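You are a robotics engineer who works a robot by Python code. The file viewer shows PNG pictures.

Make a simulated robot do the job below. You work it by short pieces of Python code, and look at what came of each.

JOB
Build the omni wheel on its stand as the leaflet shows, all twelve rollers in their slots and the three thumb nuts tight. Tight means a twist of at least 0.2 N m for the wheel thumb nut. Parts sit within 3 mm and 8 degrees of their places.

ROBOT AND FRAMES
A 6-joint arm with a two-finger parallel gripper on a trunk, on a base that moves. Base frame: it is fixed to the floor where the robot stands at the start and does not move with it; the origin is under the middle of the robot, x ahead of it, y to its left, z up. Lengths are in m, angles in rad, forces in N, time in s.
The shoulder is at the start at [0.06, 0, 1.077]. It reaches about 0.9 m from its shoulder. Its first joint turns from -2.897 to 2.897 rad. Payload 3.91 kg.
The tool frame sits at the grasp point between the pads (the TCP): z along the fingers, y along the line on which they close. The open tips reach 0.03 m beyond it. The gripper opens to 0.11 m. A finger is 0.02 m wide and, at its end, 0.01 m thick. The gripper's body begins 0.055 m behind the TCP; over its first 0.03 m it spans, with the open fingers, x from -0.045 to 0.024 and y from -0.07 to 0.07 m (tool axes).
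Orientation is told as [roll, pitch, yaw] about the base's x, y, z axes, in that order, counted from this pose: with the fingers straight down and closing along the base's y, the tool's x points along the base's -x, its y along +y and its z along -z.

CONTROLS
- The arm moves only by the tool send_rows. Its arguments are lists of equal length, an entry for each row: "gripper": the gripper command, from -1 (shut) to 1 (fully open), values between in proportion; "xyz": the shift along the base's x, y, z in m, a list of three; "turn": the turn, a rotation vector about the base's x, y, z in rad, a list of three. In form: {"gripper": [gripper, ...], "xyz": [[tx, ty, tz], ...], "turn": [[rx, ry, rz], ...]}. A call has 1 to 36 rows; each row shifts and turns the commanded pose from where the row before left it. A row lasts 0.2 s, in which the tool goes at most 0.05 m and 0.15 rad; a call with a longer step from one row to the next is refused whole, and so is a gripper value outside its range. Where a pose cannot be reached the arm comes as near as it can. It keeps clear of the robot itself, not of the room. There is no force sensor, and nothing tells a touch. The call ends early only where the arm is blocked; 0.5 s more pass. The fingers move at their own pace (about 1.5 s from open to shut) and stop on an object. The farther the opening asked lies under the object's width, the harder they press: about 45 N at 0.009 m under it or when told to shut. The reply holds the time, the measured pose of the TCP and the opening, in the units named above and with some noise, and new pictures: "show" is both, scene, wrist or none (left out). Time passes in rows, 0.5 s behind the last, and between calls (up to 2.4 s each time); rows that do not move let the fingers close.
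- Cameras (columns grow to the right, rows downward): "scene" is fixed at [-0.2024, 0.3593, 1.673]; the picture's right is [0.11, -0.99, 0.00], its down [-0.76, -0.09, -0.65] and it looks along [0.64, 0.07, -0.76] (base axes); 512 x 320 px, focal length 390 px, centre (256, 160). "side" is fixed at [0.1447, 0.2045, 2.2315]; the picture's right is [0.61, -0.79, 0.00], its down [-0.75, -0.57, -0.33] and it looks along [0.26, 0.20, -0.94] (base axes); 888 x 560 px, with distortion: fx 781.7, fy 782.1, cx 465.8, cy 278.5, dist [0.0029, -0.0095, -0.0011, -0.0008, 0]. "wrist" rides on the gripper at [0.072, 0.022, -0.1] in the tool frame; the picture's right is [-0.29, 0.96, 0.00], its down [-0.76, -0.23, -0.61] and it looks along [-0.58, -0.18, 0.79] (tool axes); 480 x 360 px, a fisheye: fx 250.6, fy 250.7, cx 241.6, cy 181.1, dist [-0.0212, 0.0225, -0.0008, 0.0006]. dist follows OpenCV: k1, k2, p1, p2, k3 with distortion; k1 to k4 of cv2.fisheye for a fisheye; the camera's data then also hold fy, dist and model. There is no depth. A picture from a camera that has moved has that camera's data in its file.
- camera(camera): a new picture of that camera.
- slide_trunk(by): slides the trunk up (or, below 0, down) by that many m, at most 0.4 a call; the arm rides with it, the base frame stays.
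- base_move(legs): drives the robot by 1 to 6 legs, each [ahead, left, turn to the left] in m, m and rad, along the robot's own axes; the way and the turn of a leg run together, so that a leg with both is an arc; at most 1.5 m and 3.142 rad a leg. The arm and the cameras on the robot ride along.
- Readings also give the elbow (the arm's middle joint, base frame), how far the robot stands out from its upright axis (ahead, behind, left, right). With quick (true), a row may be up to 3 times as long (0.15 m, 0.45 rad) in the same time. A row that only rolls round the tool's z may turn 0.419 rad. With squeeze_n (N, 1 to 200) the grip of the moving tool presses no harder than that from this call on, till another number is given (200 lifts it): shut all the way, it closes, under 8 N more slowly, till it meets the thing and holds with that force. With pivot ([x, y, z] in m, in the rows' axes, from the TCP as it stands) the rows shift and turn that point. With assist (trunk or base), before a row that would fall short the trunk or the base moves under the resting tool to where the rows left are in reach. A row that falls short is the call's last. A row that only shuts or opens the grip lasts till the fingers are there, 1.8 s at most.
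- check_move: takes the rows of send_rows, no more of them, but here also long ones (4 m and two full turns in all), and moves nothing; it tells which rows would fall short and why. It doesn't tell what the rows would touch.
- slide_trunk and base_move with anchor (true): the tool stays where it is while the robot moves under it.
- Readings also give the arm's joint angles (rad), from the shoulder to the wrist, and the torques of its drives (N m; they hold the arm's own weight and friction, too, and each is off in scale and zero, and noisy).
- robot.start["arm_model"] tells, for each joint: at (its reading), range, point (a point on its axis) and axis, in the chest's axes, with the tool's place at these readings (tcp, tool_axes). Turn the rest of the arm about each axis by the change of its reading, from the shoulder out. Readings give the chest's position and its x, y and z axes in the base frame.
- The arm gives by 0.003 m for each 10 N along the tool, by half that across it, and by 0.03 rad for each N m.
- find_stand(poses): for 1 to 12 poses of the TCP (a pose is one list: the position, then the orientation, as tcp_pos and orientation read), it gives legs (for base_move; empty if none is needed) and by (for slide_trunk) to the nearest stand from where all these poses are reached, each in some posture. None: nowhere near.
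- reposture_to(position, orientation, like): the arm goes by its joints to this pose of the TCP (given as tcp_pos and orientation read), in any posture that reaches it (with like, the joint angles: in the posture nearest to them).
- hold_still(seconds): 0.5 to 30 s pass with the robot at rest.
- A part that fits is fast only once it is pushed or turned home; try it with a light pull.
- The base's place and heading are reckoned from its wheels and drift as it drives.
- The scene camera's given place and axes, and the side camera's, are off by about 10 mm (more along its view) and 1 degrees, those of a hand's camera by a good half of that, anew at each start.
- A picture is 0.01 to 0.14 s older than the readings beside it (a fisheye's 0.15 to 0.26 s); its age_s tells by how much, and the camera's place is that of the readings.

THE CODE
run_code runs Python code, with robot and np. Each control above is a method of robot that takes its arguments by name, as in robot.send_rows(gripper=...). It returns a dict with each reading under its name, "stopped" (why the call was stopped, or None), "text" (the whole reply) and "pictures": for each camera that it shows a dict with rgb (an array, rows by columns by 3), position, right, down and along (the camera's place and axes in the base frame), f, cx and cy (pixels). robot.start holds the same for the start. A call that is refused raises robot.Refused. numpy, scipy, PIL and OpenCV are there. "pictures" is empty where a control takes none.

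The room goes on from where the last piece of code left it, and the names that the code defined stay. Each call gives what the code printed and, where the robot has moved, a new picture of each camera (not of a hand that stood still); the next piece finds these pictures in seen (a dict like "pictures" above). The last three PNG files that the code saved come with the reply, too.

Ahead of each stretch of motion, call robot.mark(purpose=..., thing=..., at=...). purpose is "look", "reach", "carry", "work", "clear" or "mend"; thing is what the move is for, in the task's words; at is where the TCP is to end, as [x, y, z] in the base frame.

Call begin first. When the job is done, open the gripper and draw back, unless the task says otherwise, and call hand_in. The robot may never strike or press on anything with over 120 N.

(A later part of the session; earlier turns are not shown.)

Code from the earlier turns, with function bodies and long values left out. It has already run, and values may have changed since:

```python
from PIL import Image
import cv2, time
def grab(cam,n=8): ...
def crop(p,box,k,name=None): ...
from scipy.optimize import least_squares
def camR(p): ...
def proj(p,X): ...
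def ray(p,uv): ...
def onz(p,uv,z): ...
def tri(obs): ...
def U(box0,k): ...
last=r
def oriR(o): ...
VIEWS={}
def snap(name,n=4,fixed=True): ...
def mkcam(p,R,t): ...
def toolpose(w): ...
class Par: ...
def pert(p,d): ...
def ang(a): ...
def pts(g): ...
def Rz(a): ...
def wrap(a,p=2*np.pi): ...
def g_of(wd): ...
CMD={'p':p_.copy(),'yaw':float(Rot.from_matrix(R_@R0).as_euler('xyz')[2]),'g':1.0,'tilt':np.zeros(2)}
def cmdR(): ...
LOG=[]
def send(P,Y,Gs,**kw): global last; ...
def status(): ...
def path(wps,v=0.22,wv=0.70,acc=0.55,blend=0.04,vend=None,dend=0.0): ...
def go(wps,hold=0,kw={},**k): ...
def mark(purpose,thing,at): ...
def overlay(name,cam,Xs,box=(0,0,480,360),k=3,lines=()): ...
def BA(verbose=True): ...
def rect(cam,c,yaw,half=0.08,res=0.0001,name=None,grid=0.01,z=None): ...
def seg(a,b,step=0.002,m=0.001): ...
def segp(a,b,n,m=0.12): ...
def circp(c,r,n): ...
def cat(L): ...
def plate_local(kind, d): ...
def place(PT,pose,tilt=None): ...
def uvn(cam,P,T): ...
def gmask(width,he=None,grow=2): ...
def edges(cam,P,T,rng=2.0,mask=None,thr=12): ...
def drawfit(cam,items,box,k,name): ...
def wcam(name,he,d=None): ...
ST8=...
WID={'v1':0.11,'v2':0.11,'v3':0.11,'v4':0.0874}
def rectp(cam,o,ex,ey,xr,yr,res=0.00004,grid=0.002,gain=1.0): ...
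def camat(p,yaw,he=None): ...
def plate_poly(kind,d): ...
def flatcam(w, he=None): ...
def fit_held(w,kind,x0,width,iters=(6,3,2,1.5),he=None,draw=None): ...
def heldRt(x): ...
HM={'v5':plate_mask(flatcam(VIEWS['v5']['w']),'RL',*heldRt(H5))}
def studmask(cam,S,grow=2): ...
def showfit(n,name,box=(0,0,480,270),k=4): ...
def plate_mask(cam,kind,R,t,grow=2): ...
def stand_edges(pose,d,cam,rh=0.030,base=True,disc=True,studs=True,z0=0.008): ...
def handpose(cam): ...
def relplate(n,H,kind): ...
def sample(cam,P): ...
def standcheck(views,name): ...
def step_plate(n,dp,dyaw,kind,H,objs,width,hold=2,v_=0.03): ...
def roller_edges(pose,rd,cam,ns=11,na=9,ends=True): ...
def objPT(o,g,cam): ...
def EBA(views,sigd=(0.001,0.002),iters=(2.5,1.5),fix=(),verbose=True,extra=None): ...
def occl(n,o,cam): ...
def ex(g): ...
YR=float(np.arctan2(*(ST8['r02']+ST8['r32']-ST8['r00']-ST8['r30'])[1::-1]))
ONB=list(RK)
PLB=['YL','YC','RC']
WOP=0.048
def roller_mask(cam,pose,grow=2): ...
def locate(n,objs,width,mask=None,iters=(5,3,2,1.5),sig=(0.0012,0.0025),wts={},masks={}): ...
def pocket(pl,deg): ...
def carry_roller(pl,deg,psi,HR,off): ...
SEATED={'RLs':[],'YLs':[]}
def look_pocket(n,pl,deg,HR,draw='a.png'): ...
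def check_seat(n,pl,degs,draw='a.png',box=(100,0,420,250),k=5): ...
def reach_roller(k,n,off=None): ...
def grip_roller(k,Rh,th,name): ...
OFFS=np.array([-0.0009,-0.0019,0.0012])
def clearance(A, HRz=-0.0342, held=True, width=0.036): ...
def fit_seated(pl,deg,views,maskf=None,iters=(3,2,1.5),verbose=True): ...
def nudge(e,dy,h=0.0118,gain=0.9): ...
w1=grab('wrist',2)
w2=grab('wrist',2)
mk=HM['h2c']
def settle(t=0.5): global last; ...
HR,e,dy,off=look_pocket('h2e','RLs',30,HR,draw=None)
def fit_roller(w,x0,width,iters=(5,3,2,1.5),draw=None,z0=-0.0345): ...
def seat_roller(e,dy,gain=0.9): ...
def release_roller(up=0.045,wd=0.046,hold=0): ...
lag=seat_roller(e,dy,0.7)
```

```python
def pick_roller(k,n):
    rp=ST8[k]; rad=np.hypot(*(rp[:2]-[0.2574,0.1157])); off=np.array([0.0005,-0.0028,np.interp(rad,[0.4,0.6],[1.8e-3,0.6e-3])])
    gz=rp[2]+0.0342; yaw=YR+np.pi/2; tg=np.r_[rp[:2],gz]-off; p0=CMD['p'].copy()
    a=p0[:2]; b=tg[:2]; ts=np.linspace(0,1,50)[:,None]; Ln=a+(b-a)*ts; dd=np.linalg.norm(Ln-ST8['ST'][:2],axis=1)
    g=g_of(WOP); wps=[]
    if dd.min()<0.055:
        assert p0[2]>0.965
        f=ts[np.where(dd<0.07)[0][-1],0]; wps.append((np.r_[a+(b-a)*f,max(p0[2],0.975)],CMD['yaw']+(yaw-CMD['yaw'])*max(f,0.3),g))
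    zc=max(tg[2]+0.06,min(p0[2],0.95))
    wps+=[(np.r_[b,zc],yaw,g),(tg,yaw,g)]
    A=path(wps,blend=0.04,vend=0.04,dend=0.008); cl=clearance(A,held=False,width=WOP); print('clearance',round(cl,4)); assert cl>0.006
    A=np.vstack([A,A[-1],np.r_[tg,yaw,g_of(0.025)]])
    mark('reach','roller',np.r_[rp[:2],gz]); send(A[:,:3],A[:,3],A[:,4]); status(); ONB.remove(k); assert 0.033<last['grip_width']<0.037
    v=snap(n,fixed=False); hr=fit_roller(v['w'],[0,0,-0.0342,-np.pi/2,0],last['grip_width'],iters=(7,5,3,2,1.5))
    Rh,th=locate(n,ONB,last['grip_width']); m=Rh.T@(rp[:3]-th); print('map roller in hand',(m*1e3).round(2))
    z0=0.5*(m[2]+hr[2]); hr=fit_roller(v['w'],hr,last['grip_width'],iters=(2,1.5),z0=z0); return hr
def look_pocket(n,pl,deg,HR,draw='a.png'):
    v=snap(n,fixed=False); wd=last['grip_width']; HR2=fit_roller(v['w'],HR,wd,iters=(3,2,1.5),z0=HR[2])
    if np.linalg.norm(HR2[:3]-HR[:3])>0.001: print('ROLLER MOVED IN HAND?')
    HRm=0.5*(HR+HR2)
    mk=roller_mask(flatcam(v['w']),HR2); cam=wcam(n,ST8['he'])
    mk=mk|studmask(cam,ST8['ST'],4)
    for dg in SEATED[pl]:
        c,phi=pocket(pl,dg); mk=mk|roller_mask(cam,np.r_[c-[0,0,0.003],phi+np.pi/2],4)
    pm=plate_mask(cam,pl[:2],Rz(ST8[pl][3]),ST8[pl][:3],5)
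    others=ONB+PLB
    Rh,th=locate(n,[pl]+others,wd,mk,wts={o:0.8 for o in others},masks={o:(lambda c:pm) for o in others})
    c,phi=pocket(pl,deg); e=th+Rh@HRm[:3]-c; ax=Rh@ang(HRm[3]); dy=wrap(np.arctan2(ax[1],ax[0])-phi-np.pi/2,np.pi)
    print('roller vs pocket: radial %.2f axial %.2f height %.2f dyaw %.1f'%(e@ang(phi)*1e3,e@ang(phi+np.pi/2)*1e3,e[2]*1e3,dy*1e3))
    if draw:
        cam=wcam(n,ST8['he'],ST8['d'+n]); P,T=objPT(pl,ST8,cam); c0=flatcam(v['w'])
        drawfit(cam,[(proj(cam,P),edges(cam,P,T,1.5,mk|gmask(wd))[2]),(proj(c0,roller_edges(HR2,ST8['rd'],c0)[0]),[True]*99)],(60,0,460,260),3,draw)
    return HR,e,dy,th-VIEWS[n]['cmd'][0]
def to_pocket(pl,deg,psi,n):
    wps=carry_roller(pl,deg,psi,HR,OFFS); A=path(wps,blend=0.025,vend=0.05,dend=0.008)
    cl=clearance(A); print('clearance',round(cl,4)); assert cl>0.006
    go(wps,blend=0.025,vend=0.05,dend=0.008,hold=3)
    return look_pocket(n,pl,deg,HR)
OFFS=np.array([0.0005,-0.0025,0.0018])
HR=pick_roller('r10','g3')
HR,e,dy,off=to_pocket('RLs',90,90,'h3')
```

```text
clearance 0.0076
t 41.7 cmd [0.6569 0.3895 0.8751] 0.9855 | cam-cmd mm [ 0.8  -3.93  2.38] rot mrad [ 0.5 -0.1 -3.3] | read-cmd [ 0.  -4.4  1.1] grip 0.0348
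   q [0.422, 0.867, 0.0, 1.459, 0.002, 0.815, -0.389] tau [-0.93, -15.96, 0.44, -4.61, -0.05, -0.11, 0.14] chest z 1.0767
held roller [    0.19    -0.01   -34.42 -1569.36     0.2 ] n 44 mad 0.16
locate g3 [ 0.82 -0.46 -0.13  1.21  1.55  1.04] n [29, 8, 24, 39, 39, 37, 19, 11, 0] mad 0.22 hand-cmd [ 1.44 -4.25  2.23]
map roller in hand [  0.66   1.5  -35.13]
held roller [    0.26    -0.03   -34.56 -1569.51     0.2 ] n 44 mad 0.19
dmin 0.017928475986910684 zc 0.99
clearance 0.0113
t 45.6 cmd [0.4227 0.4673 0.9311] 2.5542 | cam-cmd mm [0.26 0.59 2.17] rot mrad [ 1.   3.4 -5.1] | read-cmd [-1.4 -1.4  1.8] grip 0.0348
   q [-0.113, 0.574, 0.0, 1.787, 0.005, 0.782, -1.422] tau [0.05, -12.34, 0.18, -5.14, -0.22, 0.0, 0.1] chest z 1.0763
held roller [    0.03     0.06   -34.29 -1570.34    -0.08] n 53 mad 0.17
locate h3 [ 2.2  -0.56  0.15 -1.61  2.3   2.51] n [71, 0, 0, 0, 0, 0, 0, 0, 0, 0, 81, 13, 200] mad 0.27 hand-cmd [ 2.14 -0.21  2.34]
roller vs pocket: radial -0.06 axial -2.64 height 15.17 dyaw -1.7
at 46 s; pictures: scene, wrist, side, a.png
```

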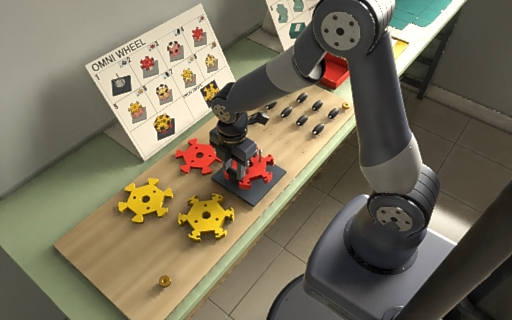

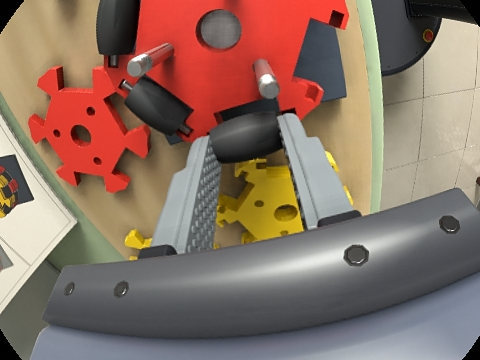

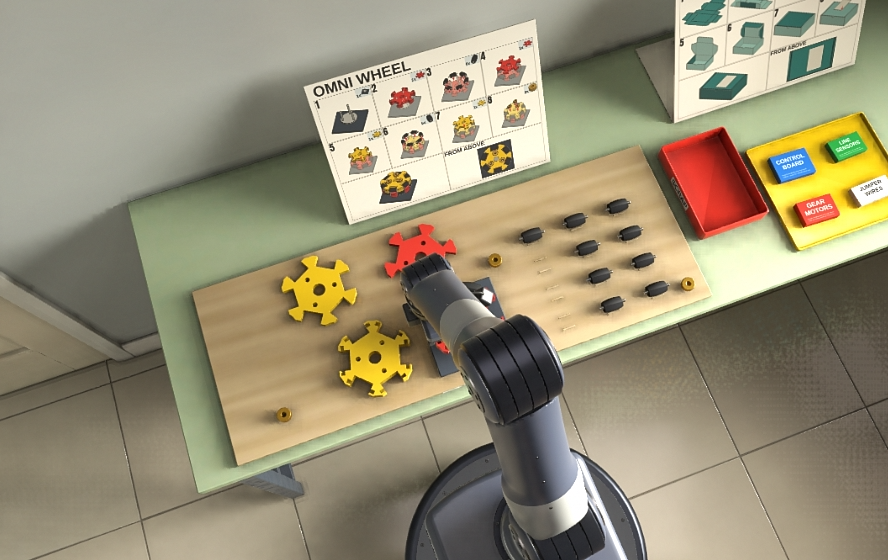

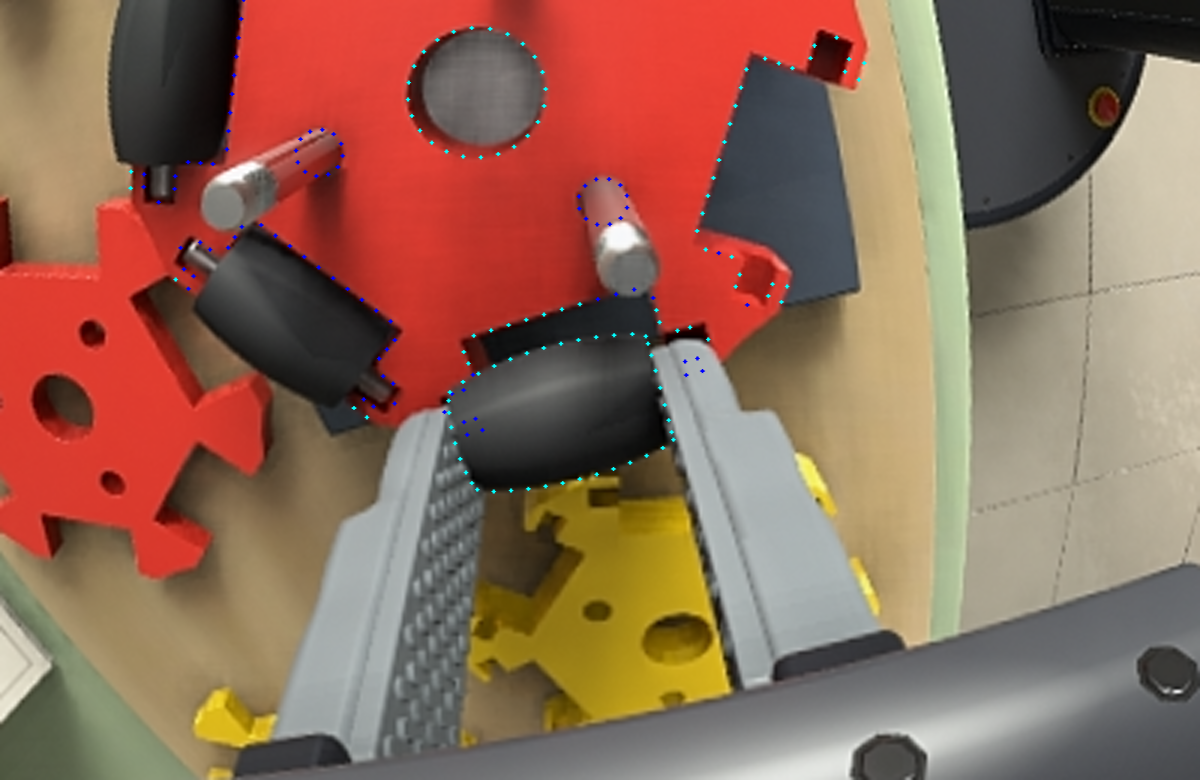

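```python
OD=[(0.4598,[-1.34,-2.08,1.19]),(0.456,[-1.41,-1.73,1.5]),(1.507,[2.35,-3.05,2.08]),(1.507,[1.68,-2.98,2.44]),(2.5542,[2.14,-0.21,2.34]),(0.9835,[0.59,-2.32,3.0]),(0.9835,[0.1,-2.12,3.0]),(0.9835,[-0.5,-1.63,3.0])]
def offmodel(yaw):
    A=[];b=[]
    for y,o in OD:
        c,s=np.cos(y),np.sin(y); A+=[[1,0,c,-s],[0,1,s,c]]; b+=list(o[:2])
    x=np.linalg.lstsq(np.array(A),np.array(b),rcond=None)[0]; offmodel.x=x
    return np.r_[x[:2]+Rz(yaw)[:2,:2]@x[2:],np.mean([o[2] for y,o in OD])]*1e-3
print(offmodel(1.0),offmodel.x)
def nudge(e,dy,h=0.0118,gain=0.9):
    p=CMD['p']-gain*np.r_[e[:2],0]+[0,0,min(0,h-e[2])]; y=CMD['yaw']-0.8*dy
    send([p]*4,[y]*4,[CMD['g']]*4); status()
def seat_roller(e,dy,gain=0.9):
    p=CMD['p']-gain*np.r_[e[:2],0]; y=CMD['yaw']-dy*0.8; g=CMD['g']; h=e[2]
    hs=[min(h-0.001,0.0115),0.007,0.001,-0.003]
    P=[p+[0,0,t-h] for t in hs]; P.append(P[-1])
    t0=np.array(last['joint torques'])
    send(P,[y]*len(P),[g]*len(P)); status()
    lag=0.5*(last['tcp_pos'][2]+LOG[-1]['cam'][0][2])-CMD['p'][2]-off[2]
    print('short by about %.1f mm'%(lag*1e3),'dtau',(np.array(last['joint torques'])-t0).round(2)); return lag
def finish_roller(pl,deg,n,up):
    global HR,e,dy,off
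    c,phi=pocket(pl,deg)
    for i in range(2):
        if abs(e@ang(phi+np.pi/2))<(0.0011 if i==0 else 0.0008) and abs(e@ang(phi))<0.002: break
        nudge(e,dy); HR,e,dy,off=look_pocket(n+'bc'[i],pl,deg,HR,draw=None)
    assert abs(e@ang(phi+np.pi/2))<0.0012 and abs(e@ang(phi))<0.002
    lag=seat_roller(e,dy,0.8)
    assert lag<0.003
    release_roller(up); SEATED[pl].append(deg)
    check_seat('c'+n,pl,[],draw=None); fit_seated(pl,deg,['c'+n])
    crop(VIEWS['c'+n]['w'],(60,0,440,240),4,'b.png')
finish_roller('RLs',90,'h3',0.064)
```

```text
[ 0.0001 -0.0025  0.0023] [ 0.4192  0.0514 -2.277  -1.0995]
t 46.5 cmd [0.4213 0.4653 0.9278] 2.5556 | cam-cmd mm [ 0.06 -0.27  1.22] rot mrad [-1.5 -2.5  1.1] | read-cmd [-0.5 -1.3  1.9] grip 0.0348
   q [-0.115, 0.578, 0.0, 1.798, -0.003, 0.766, -1.421] tau [0.0, -12.09, 0.18, -5.41, -0.21, -0.08, 0.07] chest z 1.0763
held roller [    0.04     0.1    -34.31 -1571.49    -0.08] n 49 mad 0.19
locate h3b [ 2.93 -0.16  0.76 -0.74  2.35  1.13] n [62, 0, 0, 0, 0, 0, 0, 0, 0, 0, 77, 13, 193] mad 0.25 hand-cmd [ 2.74 -0.54  2.05]
roller vs pocket: radial -0.88 axial -0.37 height 11.50 dyaw 3.9
t 47.6 cmd [0.4206 0.4655 0.9133] 2.5525 | cam-cmd mm [-0.77  0.13  2.6 ] rot mrad [-2.2 -4.2  1.7] | read-cmd [-1.6 -2.3  1.8] grip 0.0348
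   q [-0.119, 0.611, 0.0, 1.805, -0.005, 0.726, -1.415] tau [-0.54, -10.62, 0.23, -5.1, -0.2, -0.32, 0.16] chest z 1.0764
short by about 0.2 mm dtau [-0.54  1.47  0.05  0.31  0.01 -0.24  0.09]
t 49.3 cmd [0.4206 0.4655 0.9773] 2.5525 | cam-cmd mm [0.02 0.82 0.23] rot mrad [-3.6 -3.8  1.1] | read-cmd [-0.5 -0.6  1.5] grip 0.0456
   q [-0.119, 0.475, 0.0, 1.759, -0.005, 0.909, -1.417] tau [-0.1, -10.28, -0.13, -6.28, -0.1, -0.06, 0.06] chest z 1.0763
locate ch3 [ 3.8  -0.53  0.49  0.46  3.34  3.81] n [57, 0, 0, 0, 0, 0, 0, 0, 0, 0, 156, 19, 198] mad 0.24 hand-cmd [3.36 0.17 0.88]
seated RLs 90 radial -1.90 axial 0.71 height 1.76 (+-0.52) dyaw -2.5 pitch -9.8 mrad n [61]
at 49 s; pictures: scene, wrist, side, b.png
```

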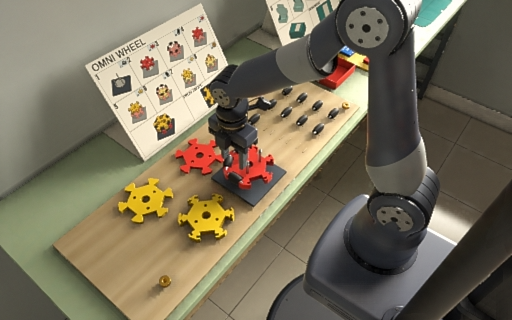

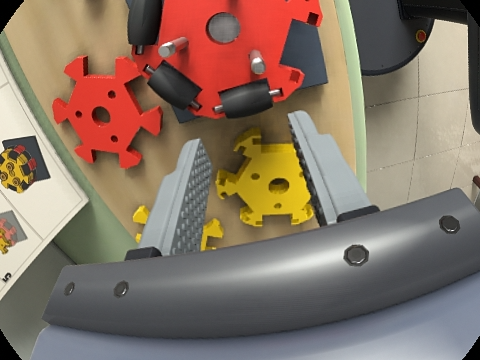

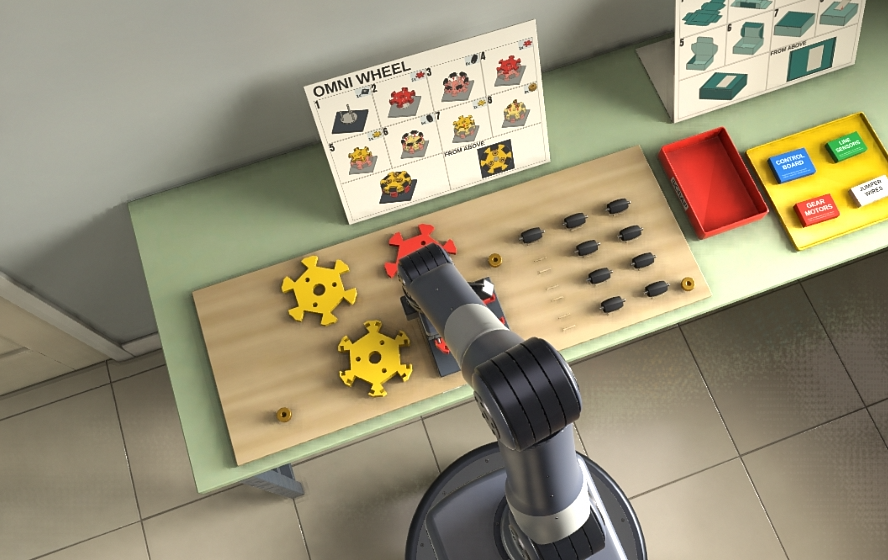

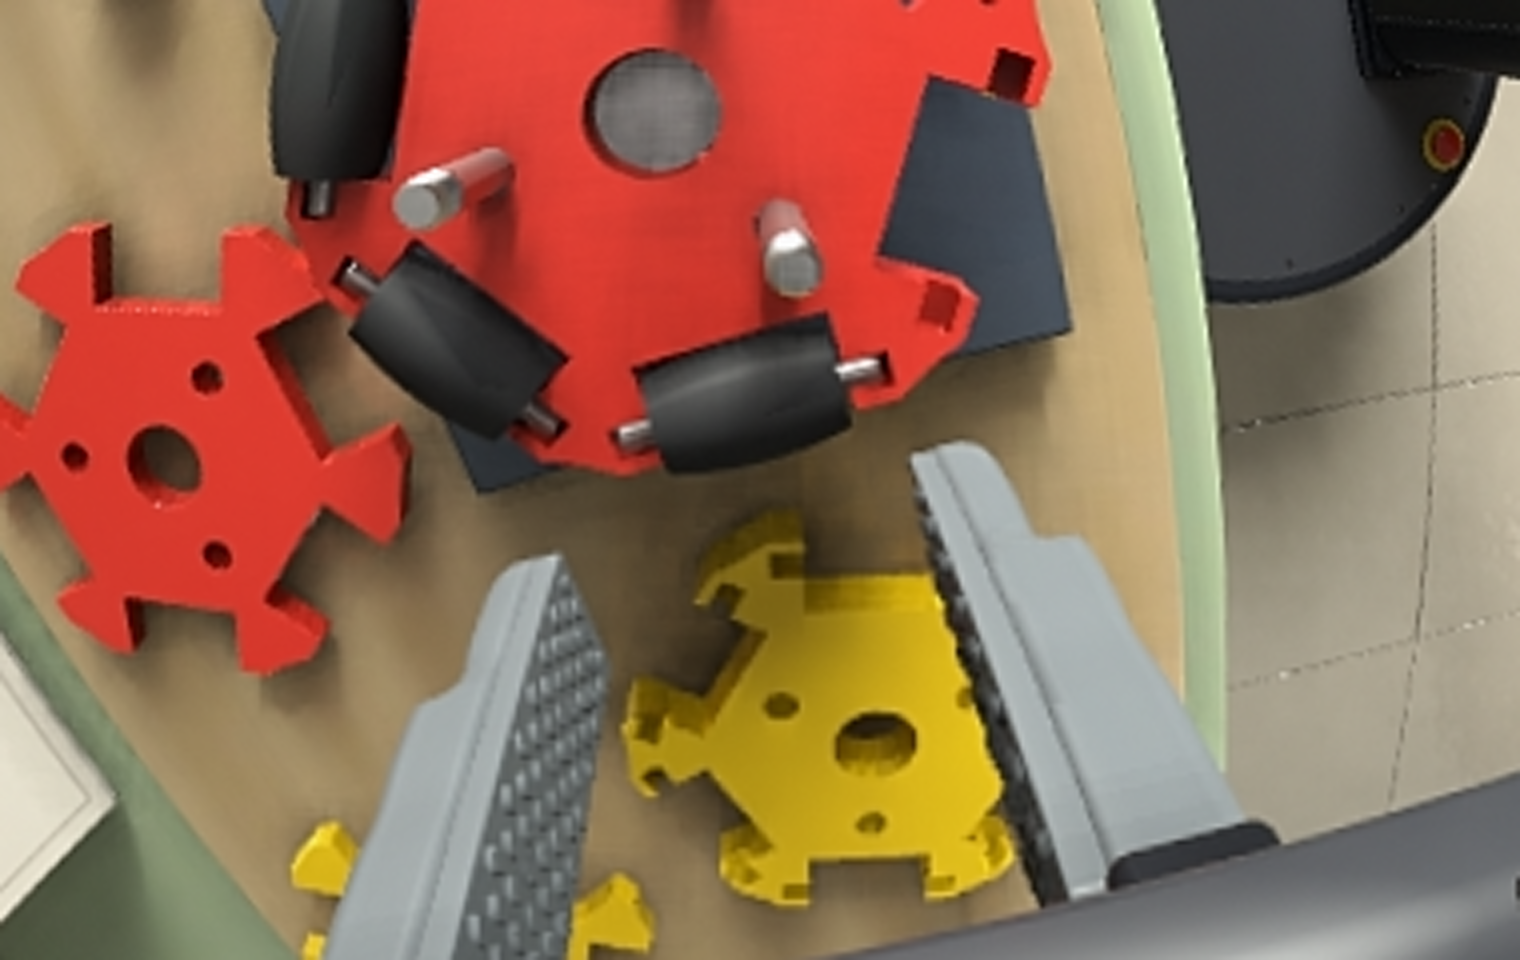

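```python
def seat_view(n,pl,degs,name='a.png',z=-0.003):
    cam=wcam(n,ST8['he'],ST8['d'+n]); ims=[]
    for dg in degs:
        c,phi=pocket(pl,dg); c=c+[0,0,z]; t=ang(phi+np.pi/2); nn=ang(phi)
        im=rectp(cam,c,t,nn,(-0.035,0.035),(-0.02,0.018),res=0.00006,grid=None,gain=1.5).copy()
        for s in(-1,1):
            P=np.array([[s*0.018,-0.0025],[s*0.026,-0.0025],[s*0.026,0.0025],[s*0.018,0.0025]]); u=np.stack([(P[:,0]+0.035),(0.018-P[:,1])],1)/0.00006
            cv2.polylines(im,[u.astype(np.int32)],False,(0,255,255),1)
        ims.append(im)
    Image.fromarray(np.vstack(ims)).save(name)
seat_view('ch3','RLs',[90,30])
print(offmodel.x)
```

```text
[ 0.4192  0.0514 -2.277  -1.0995]
at 49 s; pictures: a.png
```

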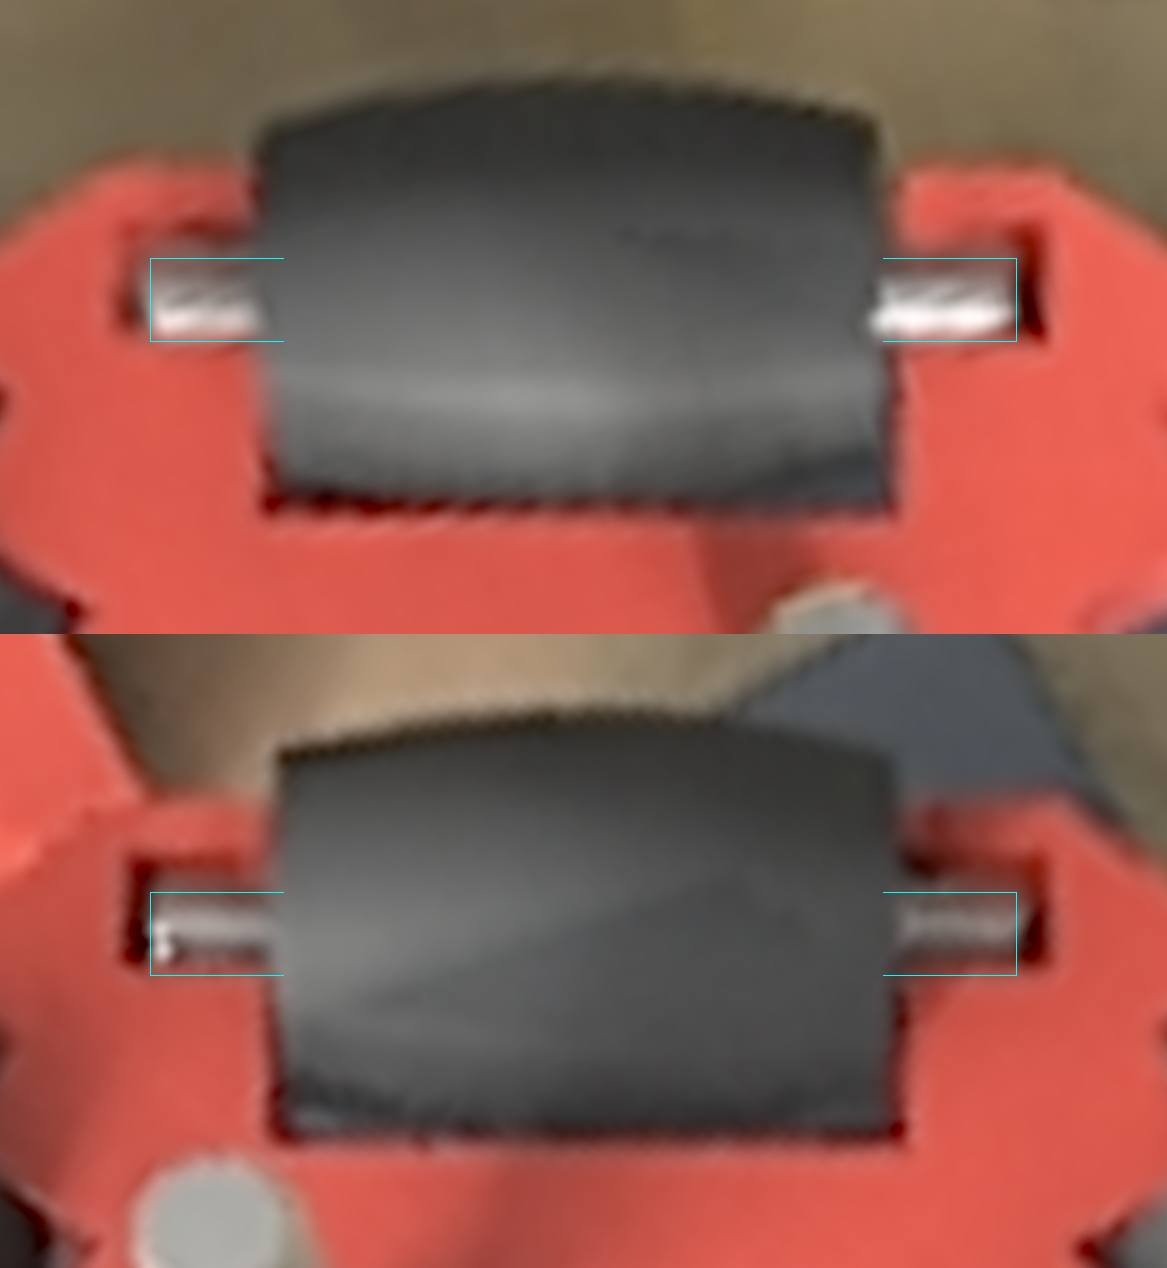

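```python
OD.append((2.5556,[2.74,-0.54,2.05]))
def to_pocket(pl,deg,psi,n):
    global OFFS
    OFFS=offmodel(ST8[pl][3]+np.radians(psi))
    wps=carry_roller(pl,deg,psi,HR,OFFS); A=path(wps,blend=0.025,vend=0.05,dend=0.008)
    cl=clearance(A); print('clearance',round(cl,4)); assert cl>0.006
    go(wps,blend=0.025,vend=0.05,dend=0.008,hold=3)
    r=look_pocket(n,pl,deg,HR); OD.append((CMD['yaw'],list(r[3]*1e3))); return r
def finish_roller(pl,deg,n,up):
    global HR,e,dy,off
    c,phi=pocket(pl,deg)
    for i in range(2):
        if abs(e@ang(phi+np.pi/2))<(0.0011 if i==0 else 0.0008) and abs(e@ang(phi))<0.002: break
        nudge(e,dy); HR,e,dy,off=look_pocket(n+'bc'[i],pl,deg,HR,draw=None)
    assert abs(e@ang(phi+np.pi/2))<0.0012 and abs(e@ang(phi))<0.002
    lag=seat_roller(e,dy,0.8)
    assert lag<0.003
    release_roller(up); SEATED[pl].append(deg)
    check_seat('c'+n,pl,[],draw=None); seat_view('c'+n,pl,[deg],'b.png')
HR=pick_roller('r00','g4')
HR,e,dy,off=to_pocket('RLs',150,-30,'h4')
```

```text
clearance 0.0179
t 53.4 cmd [0.6901 0.4395 0.8755] 0.9855 | cam-cmd mm [ 1.72 -2.53  2.08] rot mrad [-3.1  1.9  2.8] | read-cmd [ 0.  -3.2  1.9] grip 0.0347
   q [0.379, 0.977, 0.0, 1.222, 0.0, 0.944, -0.349] tau [0.11, -18.85, 0.31, -6.01, -0.15, -0.05, 0.09] chest z 1.0768
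held roller [   -0.22     0.05   -34.49 -1570.5     -0.73] n 49 mad 0.18
locate g4 [ 0.27 -1.29  0.11 -0.16  1.02  0.73] n [38, 37, 38, 18, 10, 0, 0, 0] mad 0.24 hand-cmd [ 1.88 -3.81  2.13]
map roller in hand [  0.24   1.68 -35.37]
held roller [   -0.11     0.03   -34.7  -1570.72    -0.69] n 49 mad 0.19
dmin 0.017867313814601368 zc 0.99
clearance 0.0092
t 56.3 cmd [0.4205 0.409  0.9308] 0.4598 | cam-cmd mm [-1.86 -2.11  0.52] rot mrad [-7.1 -2.8  3.8] | read-cmd [-3.2 -1.   0.4] grip 0.0347
   q [-0.052, 0.482, 0.0, 1.963, -0.007, 0.7, 0.613] tau [0.13, -10.51, 0.37, -5.25, -0.19, 0.02, 0.06] chest z 1.0757
held roller [   -0.04     0.03   -34.76 -1572.12    -0.82] n 56 mad 0.12
locate h4 [ 1.05  1.52  0.58 -0.33  2.63  0.46] n [25, 0, 0, 0, 0, 0, 0, 12, 0, 133, 28, 32] mad 0.17 hand-cmd [-1.04 -0.59  0.94]
roller vs pocket: radial -0.58 axial -0.96 height 13.12 dyaw 3.7
at 56 s; pictures: scene, wrist, side, a.png
```

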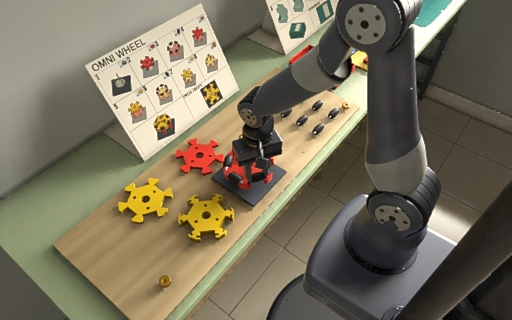

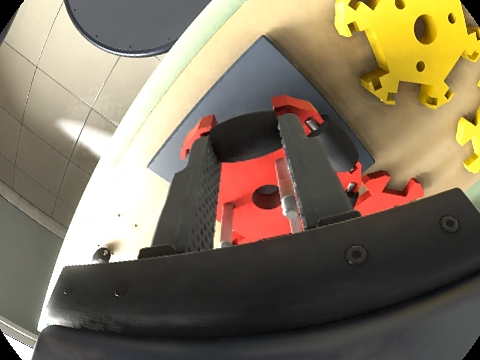

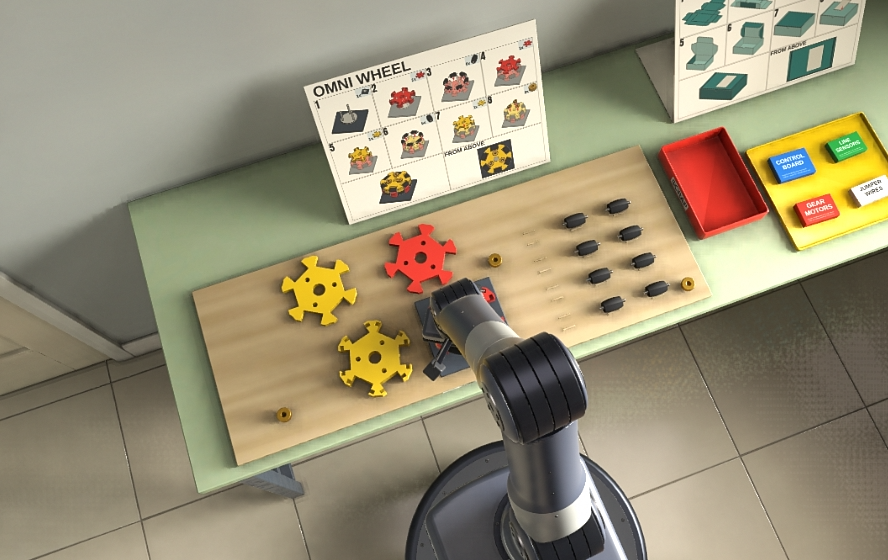

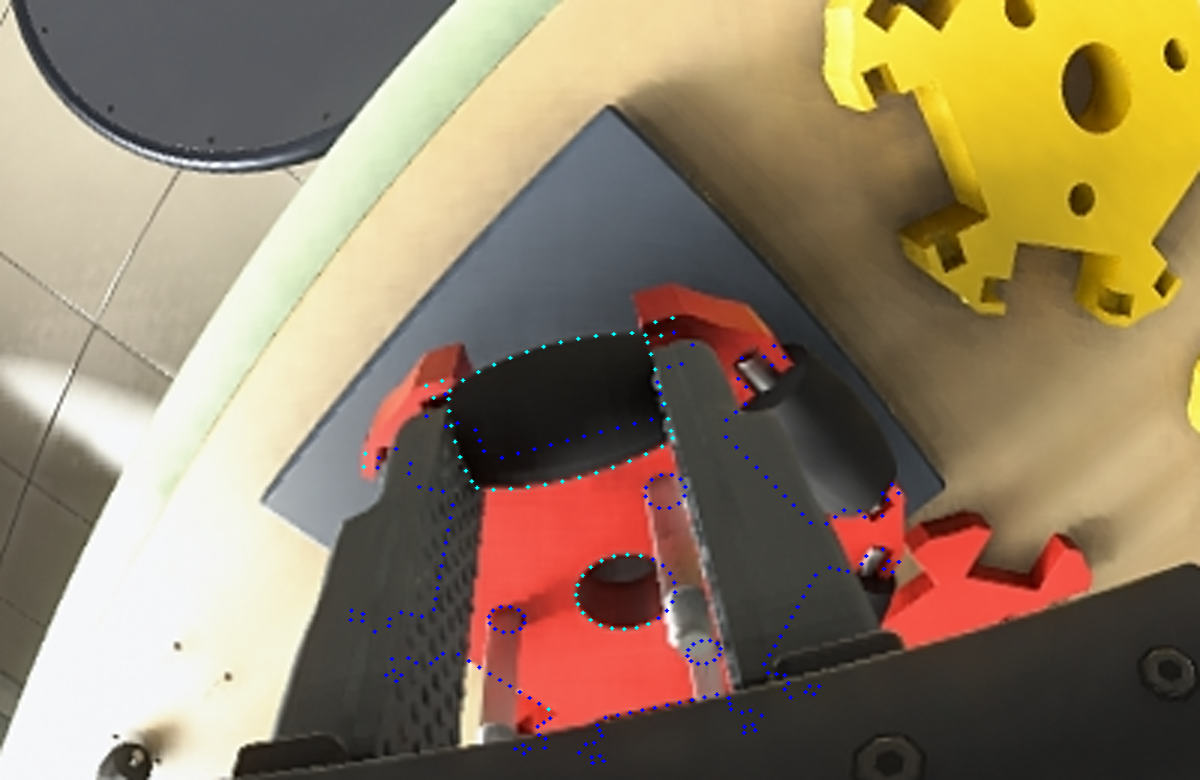

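```python
def finish_roller(pl,deg,n,up,gain=1.0):
    global HR,e,dy,off
    c,phi=pocket(pl,deg)
    for i in range(2):
        if abs(e@ang(phi+np.pi/2))<(0.0011 if i==0 else 0.0008) and abs(e@ang(phi))<0.002: break
        nudge(e,dy); HR,e,dy,off=look_pocket(n+'bc'[i],pl,deg,HR,draw=None)
    assert abs(e@ang(phi+np.pi/2))<0.0012 and abs(e@ang(phi))<0.002
    lag=seat_roller(e,dy,gain)
    assert lag<0.003
    release_roller(up); SEATED[pl].append(deg)
    check_seat('c'+n,pl,[],draw=None); seat_view('c'+n,pl,[deg],'b.png')
finish_roller('RLs',150,'h4',0.064)
```

```text
t 57.5 cmd [0.4204 0.4079 0.9147] 0.4568 | cam-cmd mm [-0.04 -0.31  0.95] rot mrad [-7.1 -2.9  6.4] | read-cmd [-1.6 -1.1  0.5] grip 0.0347
   q [-0.049, 0.52, 0.0, 1.974, -0.007, 0.651, 0.609] tau [0.06, -10.53, 0.22, -4.21, -0.17, -0.24, 0.17] chest z 1.0756
short by about -0.2 mm dtau [-0.07 -0.02 -0.15  1.04  0.02 -0.26  0.11]
t 59.2 cmd [0.4204 0.4079 0.9787] 0.4568 | cam-cmd mm [-1.2  -3.75  0.44] rot mrad [ 0.2 -1.6  0.2] | read-cmd [-2.2 -4.8 -0.4] grip 0.0457
   q [-0.045, 0.351, 0.0, 1.939, -0.002, 0.85, 0.607] tau [-0.2, -8.05, 0.7, -5.78, -0.17, -0.08, 0.08] chest z 1.0757
locate ch4 [-0.47  0.24  0.96 -0.07 -0.1   0.69] n [45, 0, 0, 0, 0, 0, 0, 39, 14, 159, 103, 68] mad 0.18 hand-cmd [-1.67 -3.47  1.41]
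at 59 s; pictures: scene, wrist, side, b.png
```

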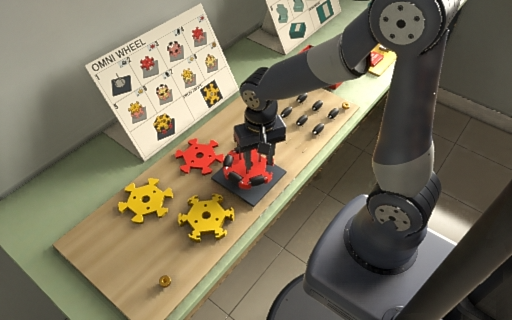

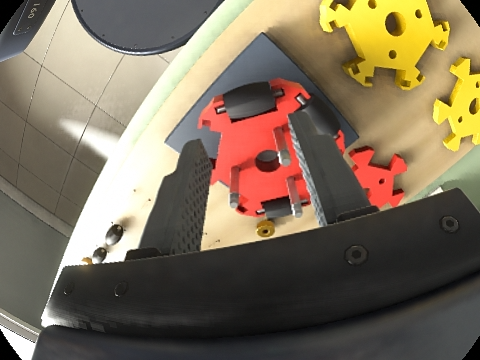

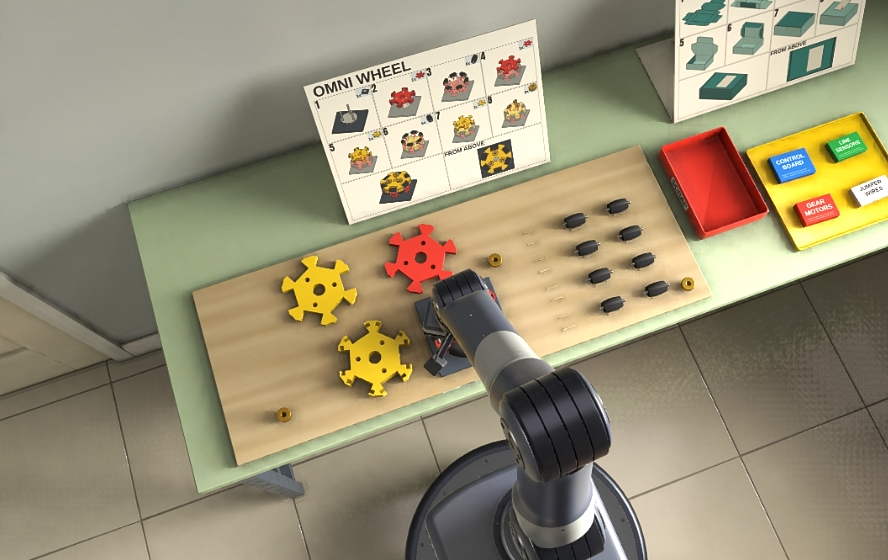

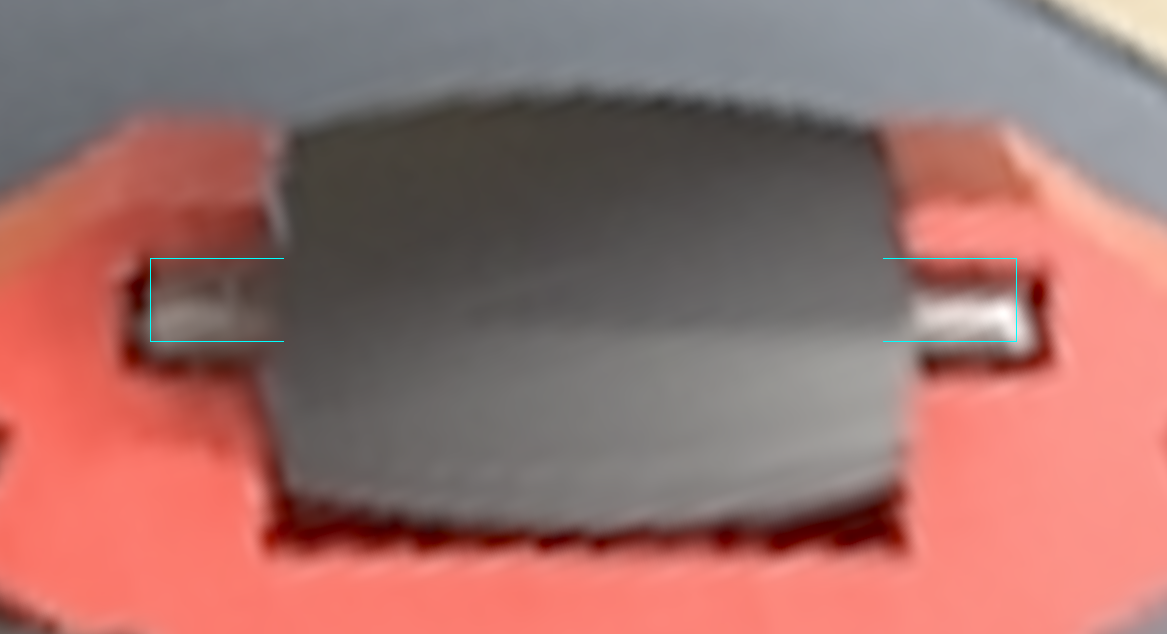

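```python
def fit_seated(pl,deg,views,iters=(3,2,1.5),name=None):
    c,phi=pocket(pl,deg); x=np.r_[c-[0,0,0.003],phi+np.pi/2,0]; x0=x.copy()
    cams={n:wcam(n,ST8['he'],ST8['d'+n]) for n in views}; ims=[]
    for rng in iters:
        ms=[]
        for n,cam in cams.items():
            mk=gmask(WID[n])|studmask(cam,ST8['ST'],2)
            if n[0] in 'hs': mk=mk|roller_mask(flatcam(VIEWS[n]['w']),np.array([-0.0005,0,-0.0343,-np.pi/2]),2)
            P,T=roller_edges(x,ST8['rd'],cam,ns=21,na=13); e,nn,ok=edges(cam,P,T,rng,mk)
            rel=P-c; ok&=((rel@ang(phi)>0.004)&(np.abs(rel@ang(phi+np.pi/2))<0.0165))|(rel[:,2]>0.004)
            ms.append((cam,e,nn,ok))
        def res(x):
            rr=np.concatenate([((proj(cam,roller_edges(x,ST8['rd'],cam,ns=21,na=13)[0])-e)*nn).sum(1)[ok]/0.35 for cam,e,nn,ok in ms])
            return np.r_[np.sign(rr)*np.sqrt(np.log1p(rr**2)),(x-x0)/[0.003,0.003,0.01,0.02,0.02]]
        sol=least_squares(res,x,x_scale=0.001); x=sol.x
    sd=np.sqrt(np.diag(np.linalg.inv(sol.jac.T@sol.jac))); d=x[:3]-c
    print('seated',pl,deg,'radial %.2f axial %.2f height %.2f (+-%.2f) dyaw %.1f pitch %.1f mrad'%(d@ang(phi)*1e3,d@ang(phi+np.pi/2)*1e3,d[2]*1e3,sd[2]*1e3,(x[3]-x0[3])*1e3,x[4]*1e3),'n',[int(m[3].sum()) for m in ms])
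    if name:
        for cam,e,nn,ok in ms:
            u=proj(cam,x[:3])[0].round().astype(int); x0_=int(np.clip(u[0]-40,0,400)); y0_=int(np.clip(u[1]-40,0,280))
            drawfit(cam,[(proj(cam,roller_edges(x,ST8['rd'],cam,ns=21,na=13)[0]),ok)],(x0_,y0_,x0_+80,y0_+80),5,'t.png'); ims.append(np.array(Image.open('t.png')))
        Image.fromarray(np.hstack(ims)).save(name)
    return x
fit_seated('RLs',-30,['c1','h2e','h3b','ch3','ch4'],name='a.png'); fit_seated('RLs',30,['h3','h3b','ch3','h4','ch4'],name='b.png'); fit_seated('RLs',90,['ch3','h4','ch4'],name='c.png');
```

```text
seated RLs -30 radial -0.36 axial 0.53 height -2.37 (+-0.21) dyaw 9.9 pitch 9.8 mrad n [32, 32, 27, 24, 20]
seated RLs 30 radial 0.32 axial 0.11 height -3.50 (+-0.29) dyaw 1.0 pitch -4.6 mrad n [34, 35, 33, 0, 0]
seated RLs 90 radial 0.35 axial -0.32 height -3.59 (+-0.23) dyaw -2.9 pitch -5.0 mrad n [33, 16, 10]
at 59 s; pictures: b.png, t.png, c.png
```

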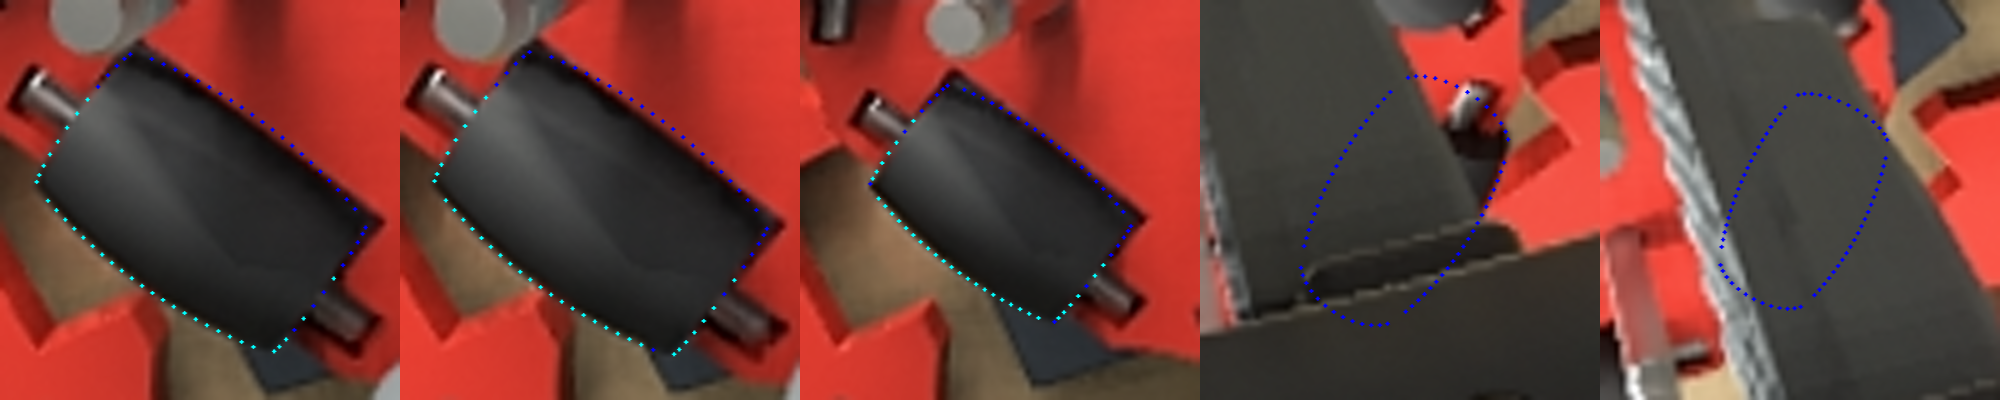

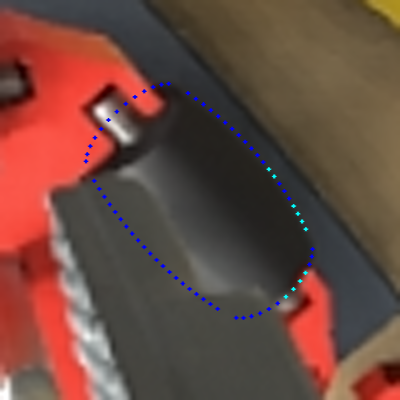

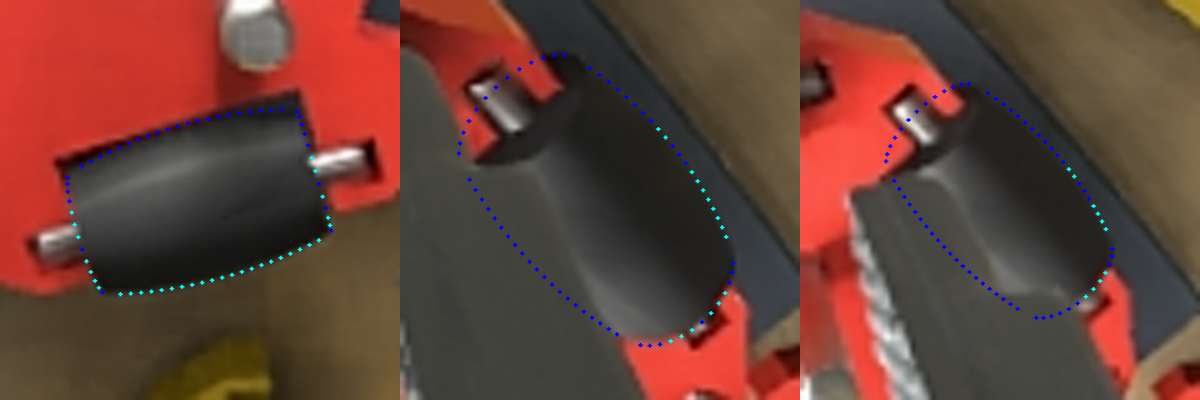

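```python
def pick_roller(k,n):
    rp=ST8[k]; off=np.array([0.0012,-0.0036,0.0018])
    gz=rp[2]+0.0343; yaw=YR+np.pi/2; tg=np.r_[rp[:2],gz]-off; p0=CMD['p'].copy()
    a=p0[:2]; b=tg[:2]; ts=np.linspace(0,1,50)[:,None]; Ln=a+(b-a)*ts; dd=np.linalg.norm(Ln-ST8['ST'][:2],axis=1)
    g=g_of(WOP); wps=[]
    if dd.min()<0.055:
        assert p0[2]>0.965
        f=ts[np.where(dd<0.07)[0][-1],0]; wps.append((np.r_[a+(b-a)*f,max(p0[2],0.975)],CMD['yaw']+(yaw-CMD['yaw'])*max(f,0.3),g))
    zc=max(tg[2]+0.06,min(p0[2],0.95))
    wps+=[(np.r_[b,zc],yaw,g),(tg,yaw,g)]
    A=path(wps,blend=0.04,vend=0.04,dend=0.008); cl=clearance(A,held=False,width=WOP); print('clearance',round(cl,4)); assert cl>0.006
    A=np.vstack([A,A[-1],np.r_[tg,yaw,g_of(0.025)]])
    mark('reach','roller',np.r_[rp[:2],gz]); send(A[:,:3],A[:,3],A[:,4]); status(); ONB.remove(k); assert 0.033<last['grip_width']<0.037
    v=snap(n,fixed=False); hr=fit_roller(v['w'],[0,0,-0.0342,-np.pi/2,0],last['grip_width'],iters=(7,5,3,2,1.5))
    if len(ONB)>1:
        Rh,th=locate(n,ONB,last['grip_width']); m=Rh.T@(rp[:3]-th); print('map roller in hand',(m*1e3).round(2))
        z0=0.5*(np.clip(m[2],-0.036,-0.033)+hr[2]); hr=fit_roller(v['w'],hr,last['grip_width'],iters=(2,1.5),z0=z0)
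    return hr
HR=pick_roller('r31','g5')
HR,e,dy,off=to_pocket('RLs',-150,30,'h5')
```

```text
clearance 0.0207
t 62.3 cmd [0.6647 0.2406 0.8746] 0.9855 | cam-cmd mm [ 1.26 -2.45  2.39] rot mrad [-0.9 -2.8  3.3] | read-cmd [ 0.1 -3.2  3.1] grip 0.0346
   q [0.728, 0.77, 0.0, 1.674, 0.0, 0.696, -0.698] tau [0.82, -11.73, 0.39, -3.58, -0.34, -0.3, 0.07] chest z 1.0757
held roller [    0.28    -0.01   -34.44 -1568.79     0.63] n 46 mad 0.17
locate g5 [ 0.15 -1.84 -0.11  0.37  0.38 -1.25] n [0, 0, 0, 0, 29, 10, 38] mad 0.21 hand-cmd [ 1.43 -4.32  2.28]
map roller in hand [  0.44   0.67 -34.78]
held roller [    0.31    -0.01   -34.5  -1568.86     0.63] n 46 mad 0.18
dmin 0.055799366150360734 zc 0.9587293264353834
clearance 0.0159
t 65.0 cmd [0.4662 0.3768 0.9307] 1.507 | cam-cmd mm [ 0.94 -0.64  1.36] rot mrad [-2.   2.4  2. ] | read-cmd [-0.5 -1.5  0.9] grip 0.0346
   q [0.12, 0.478, 0.0, 1.965, 0.002, 0.702, -0.614] tau [0.12, -10.45, 0.34, -5.01, -0.21, -0.03, 0.08] chest z 1.0757
held roller [   -0.09    -0.07   -33.98 -1569.27     0.6 ] n 55 mad 0.2
locate h5 [-0.79 -0.44  0.15  0.09  0.59  0.63] n [29, 40, 7, 39, 0, 24, 0, 0, 81, 0, 0] mad 0.14 hand-cmd [ 0.06 -1.06  1.51]
roller vs pocket: radial -0.83 axial -1.37 height 14.11 dyaw 4.4
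at 65 s; pictures: scene, wrist, side, a.png
```

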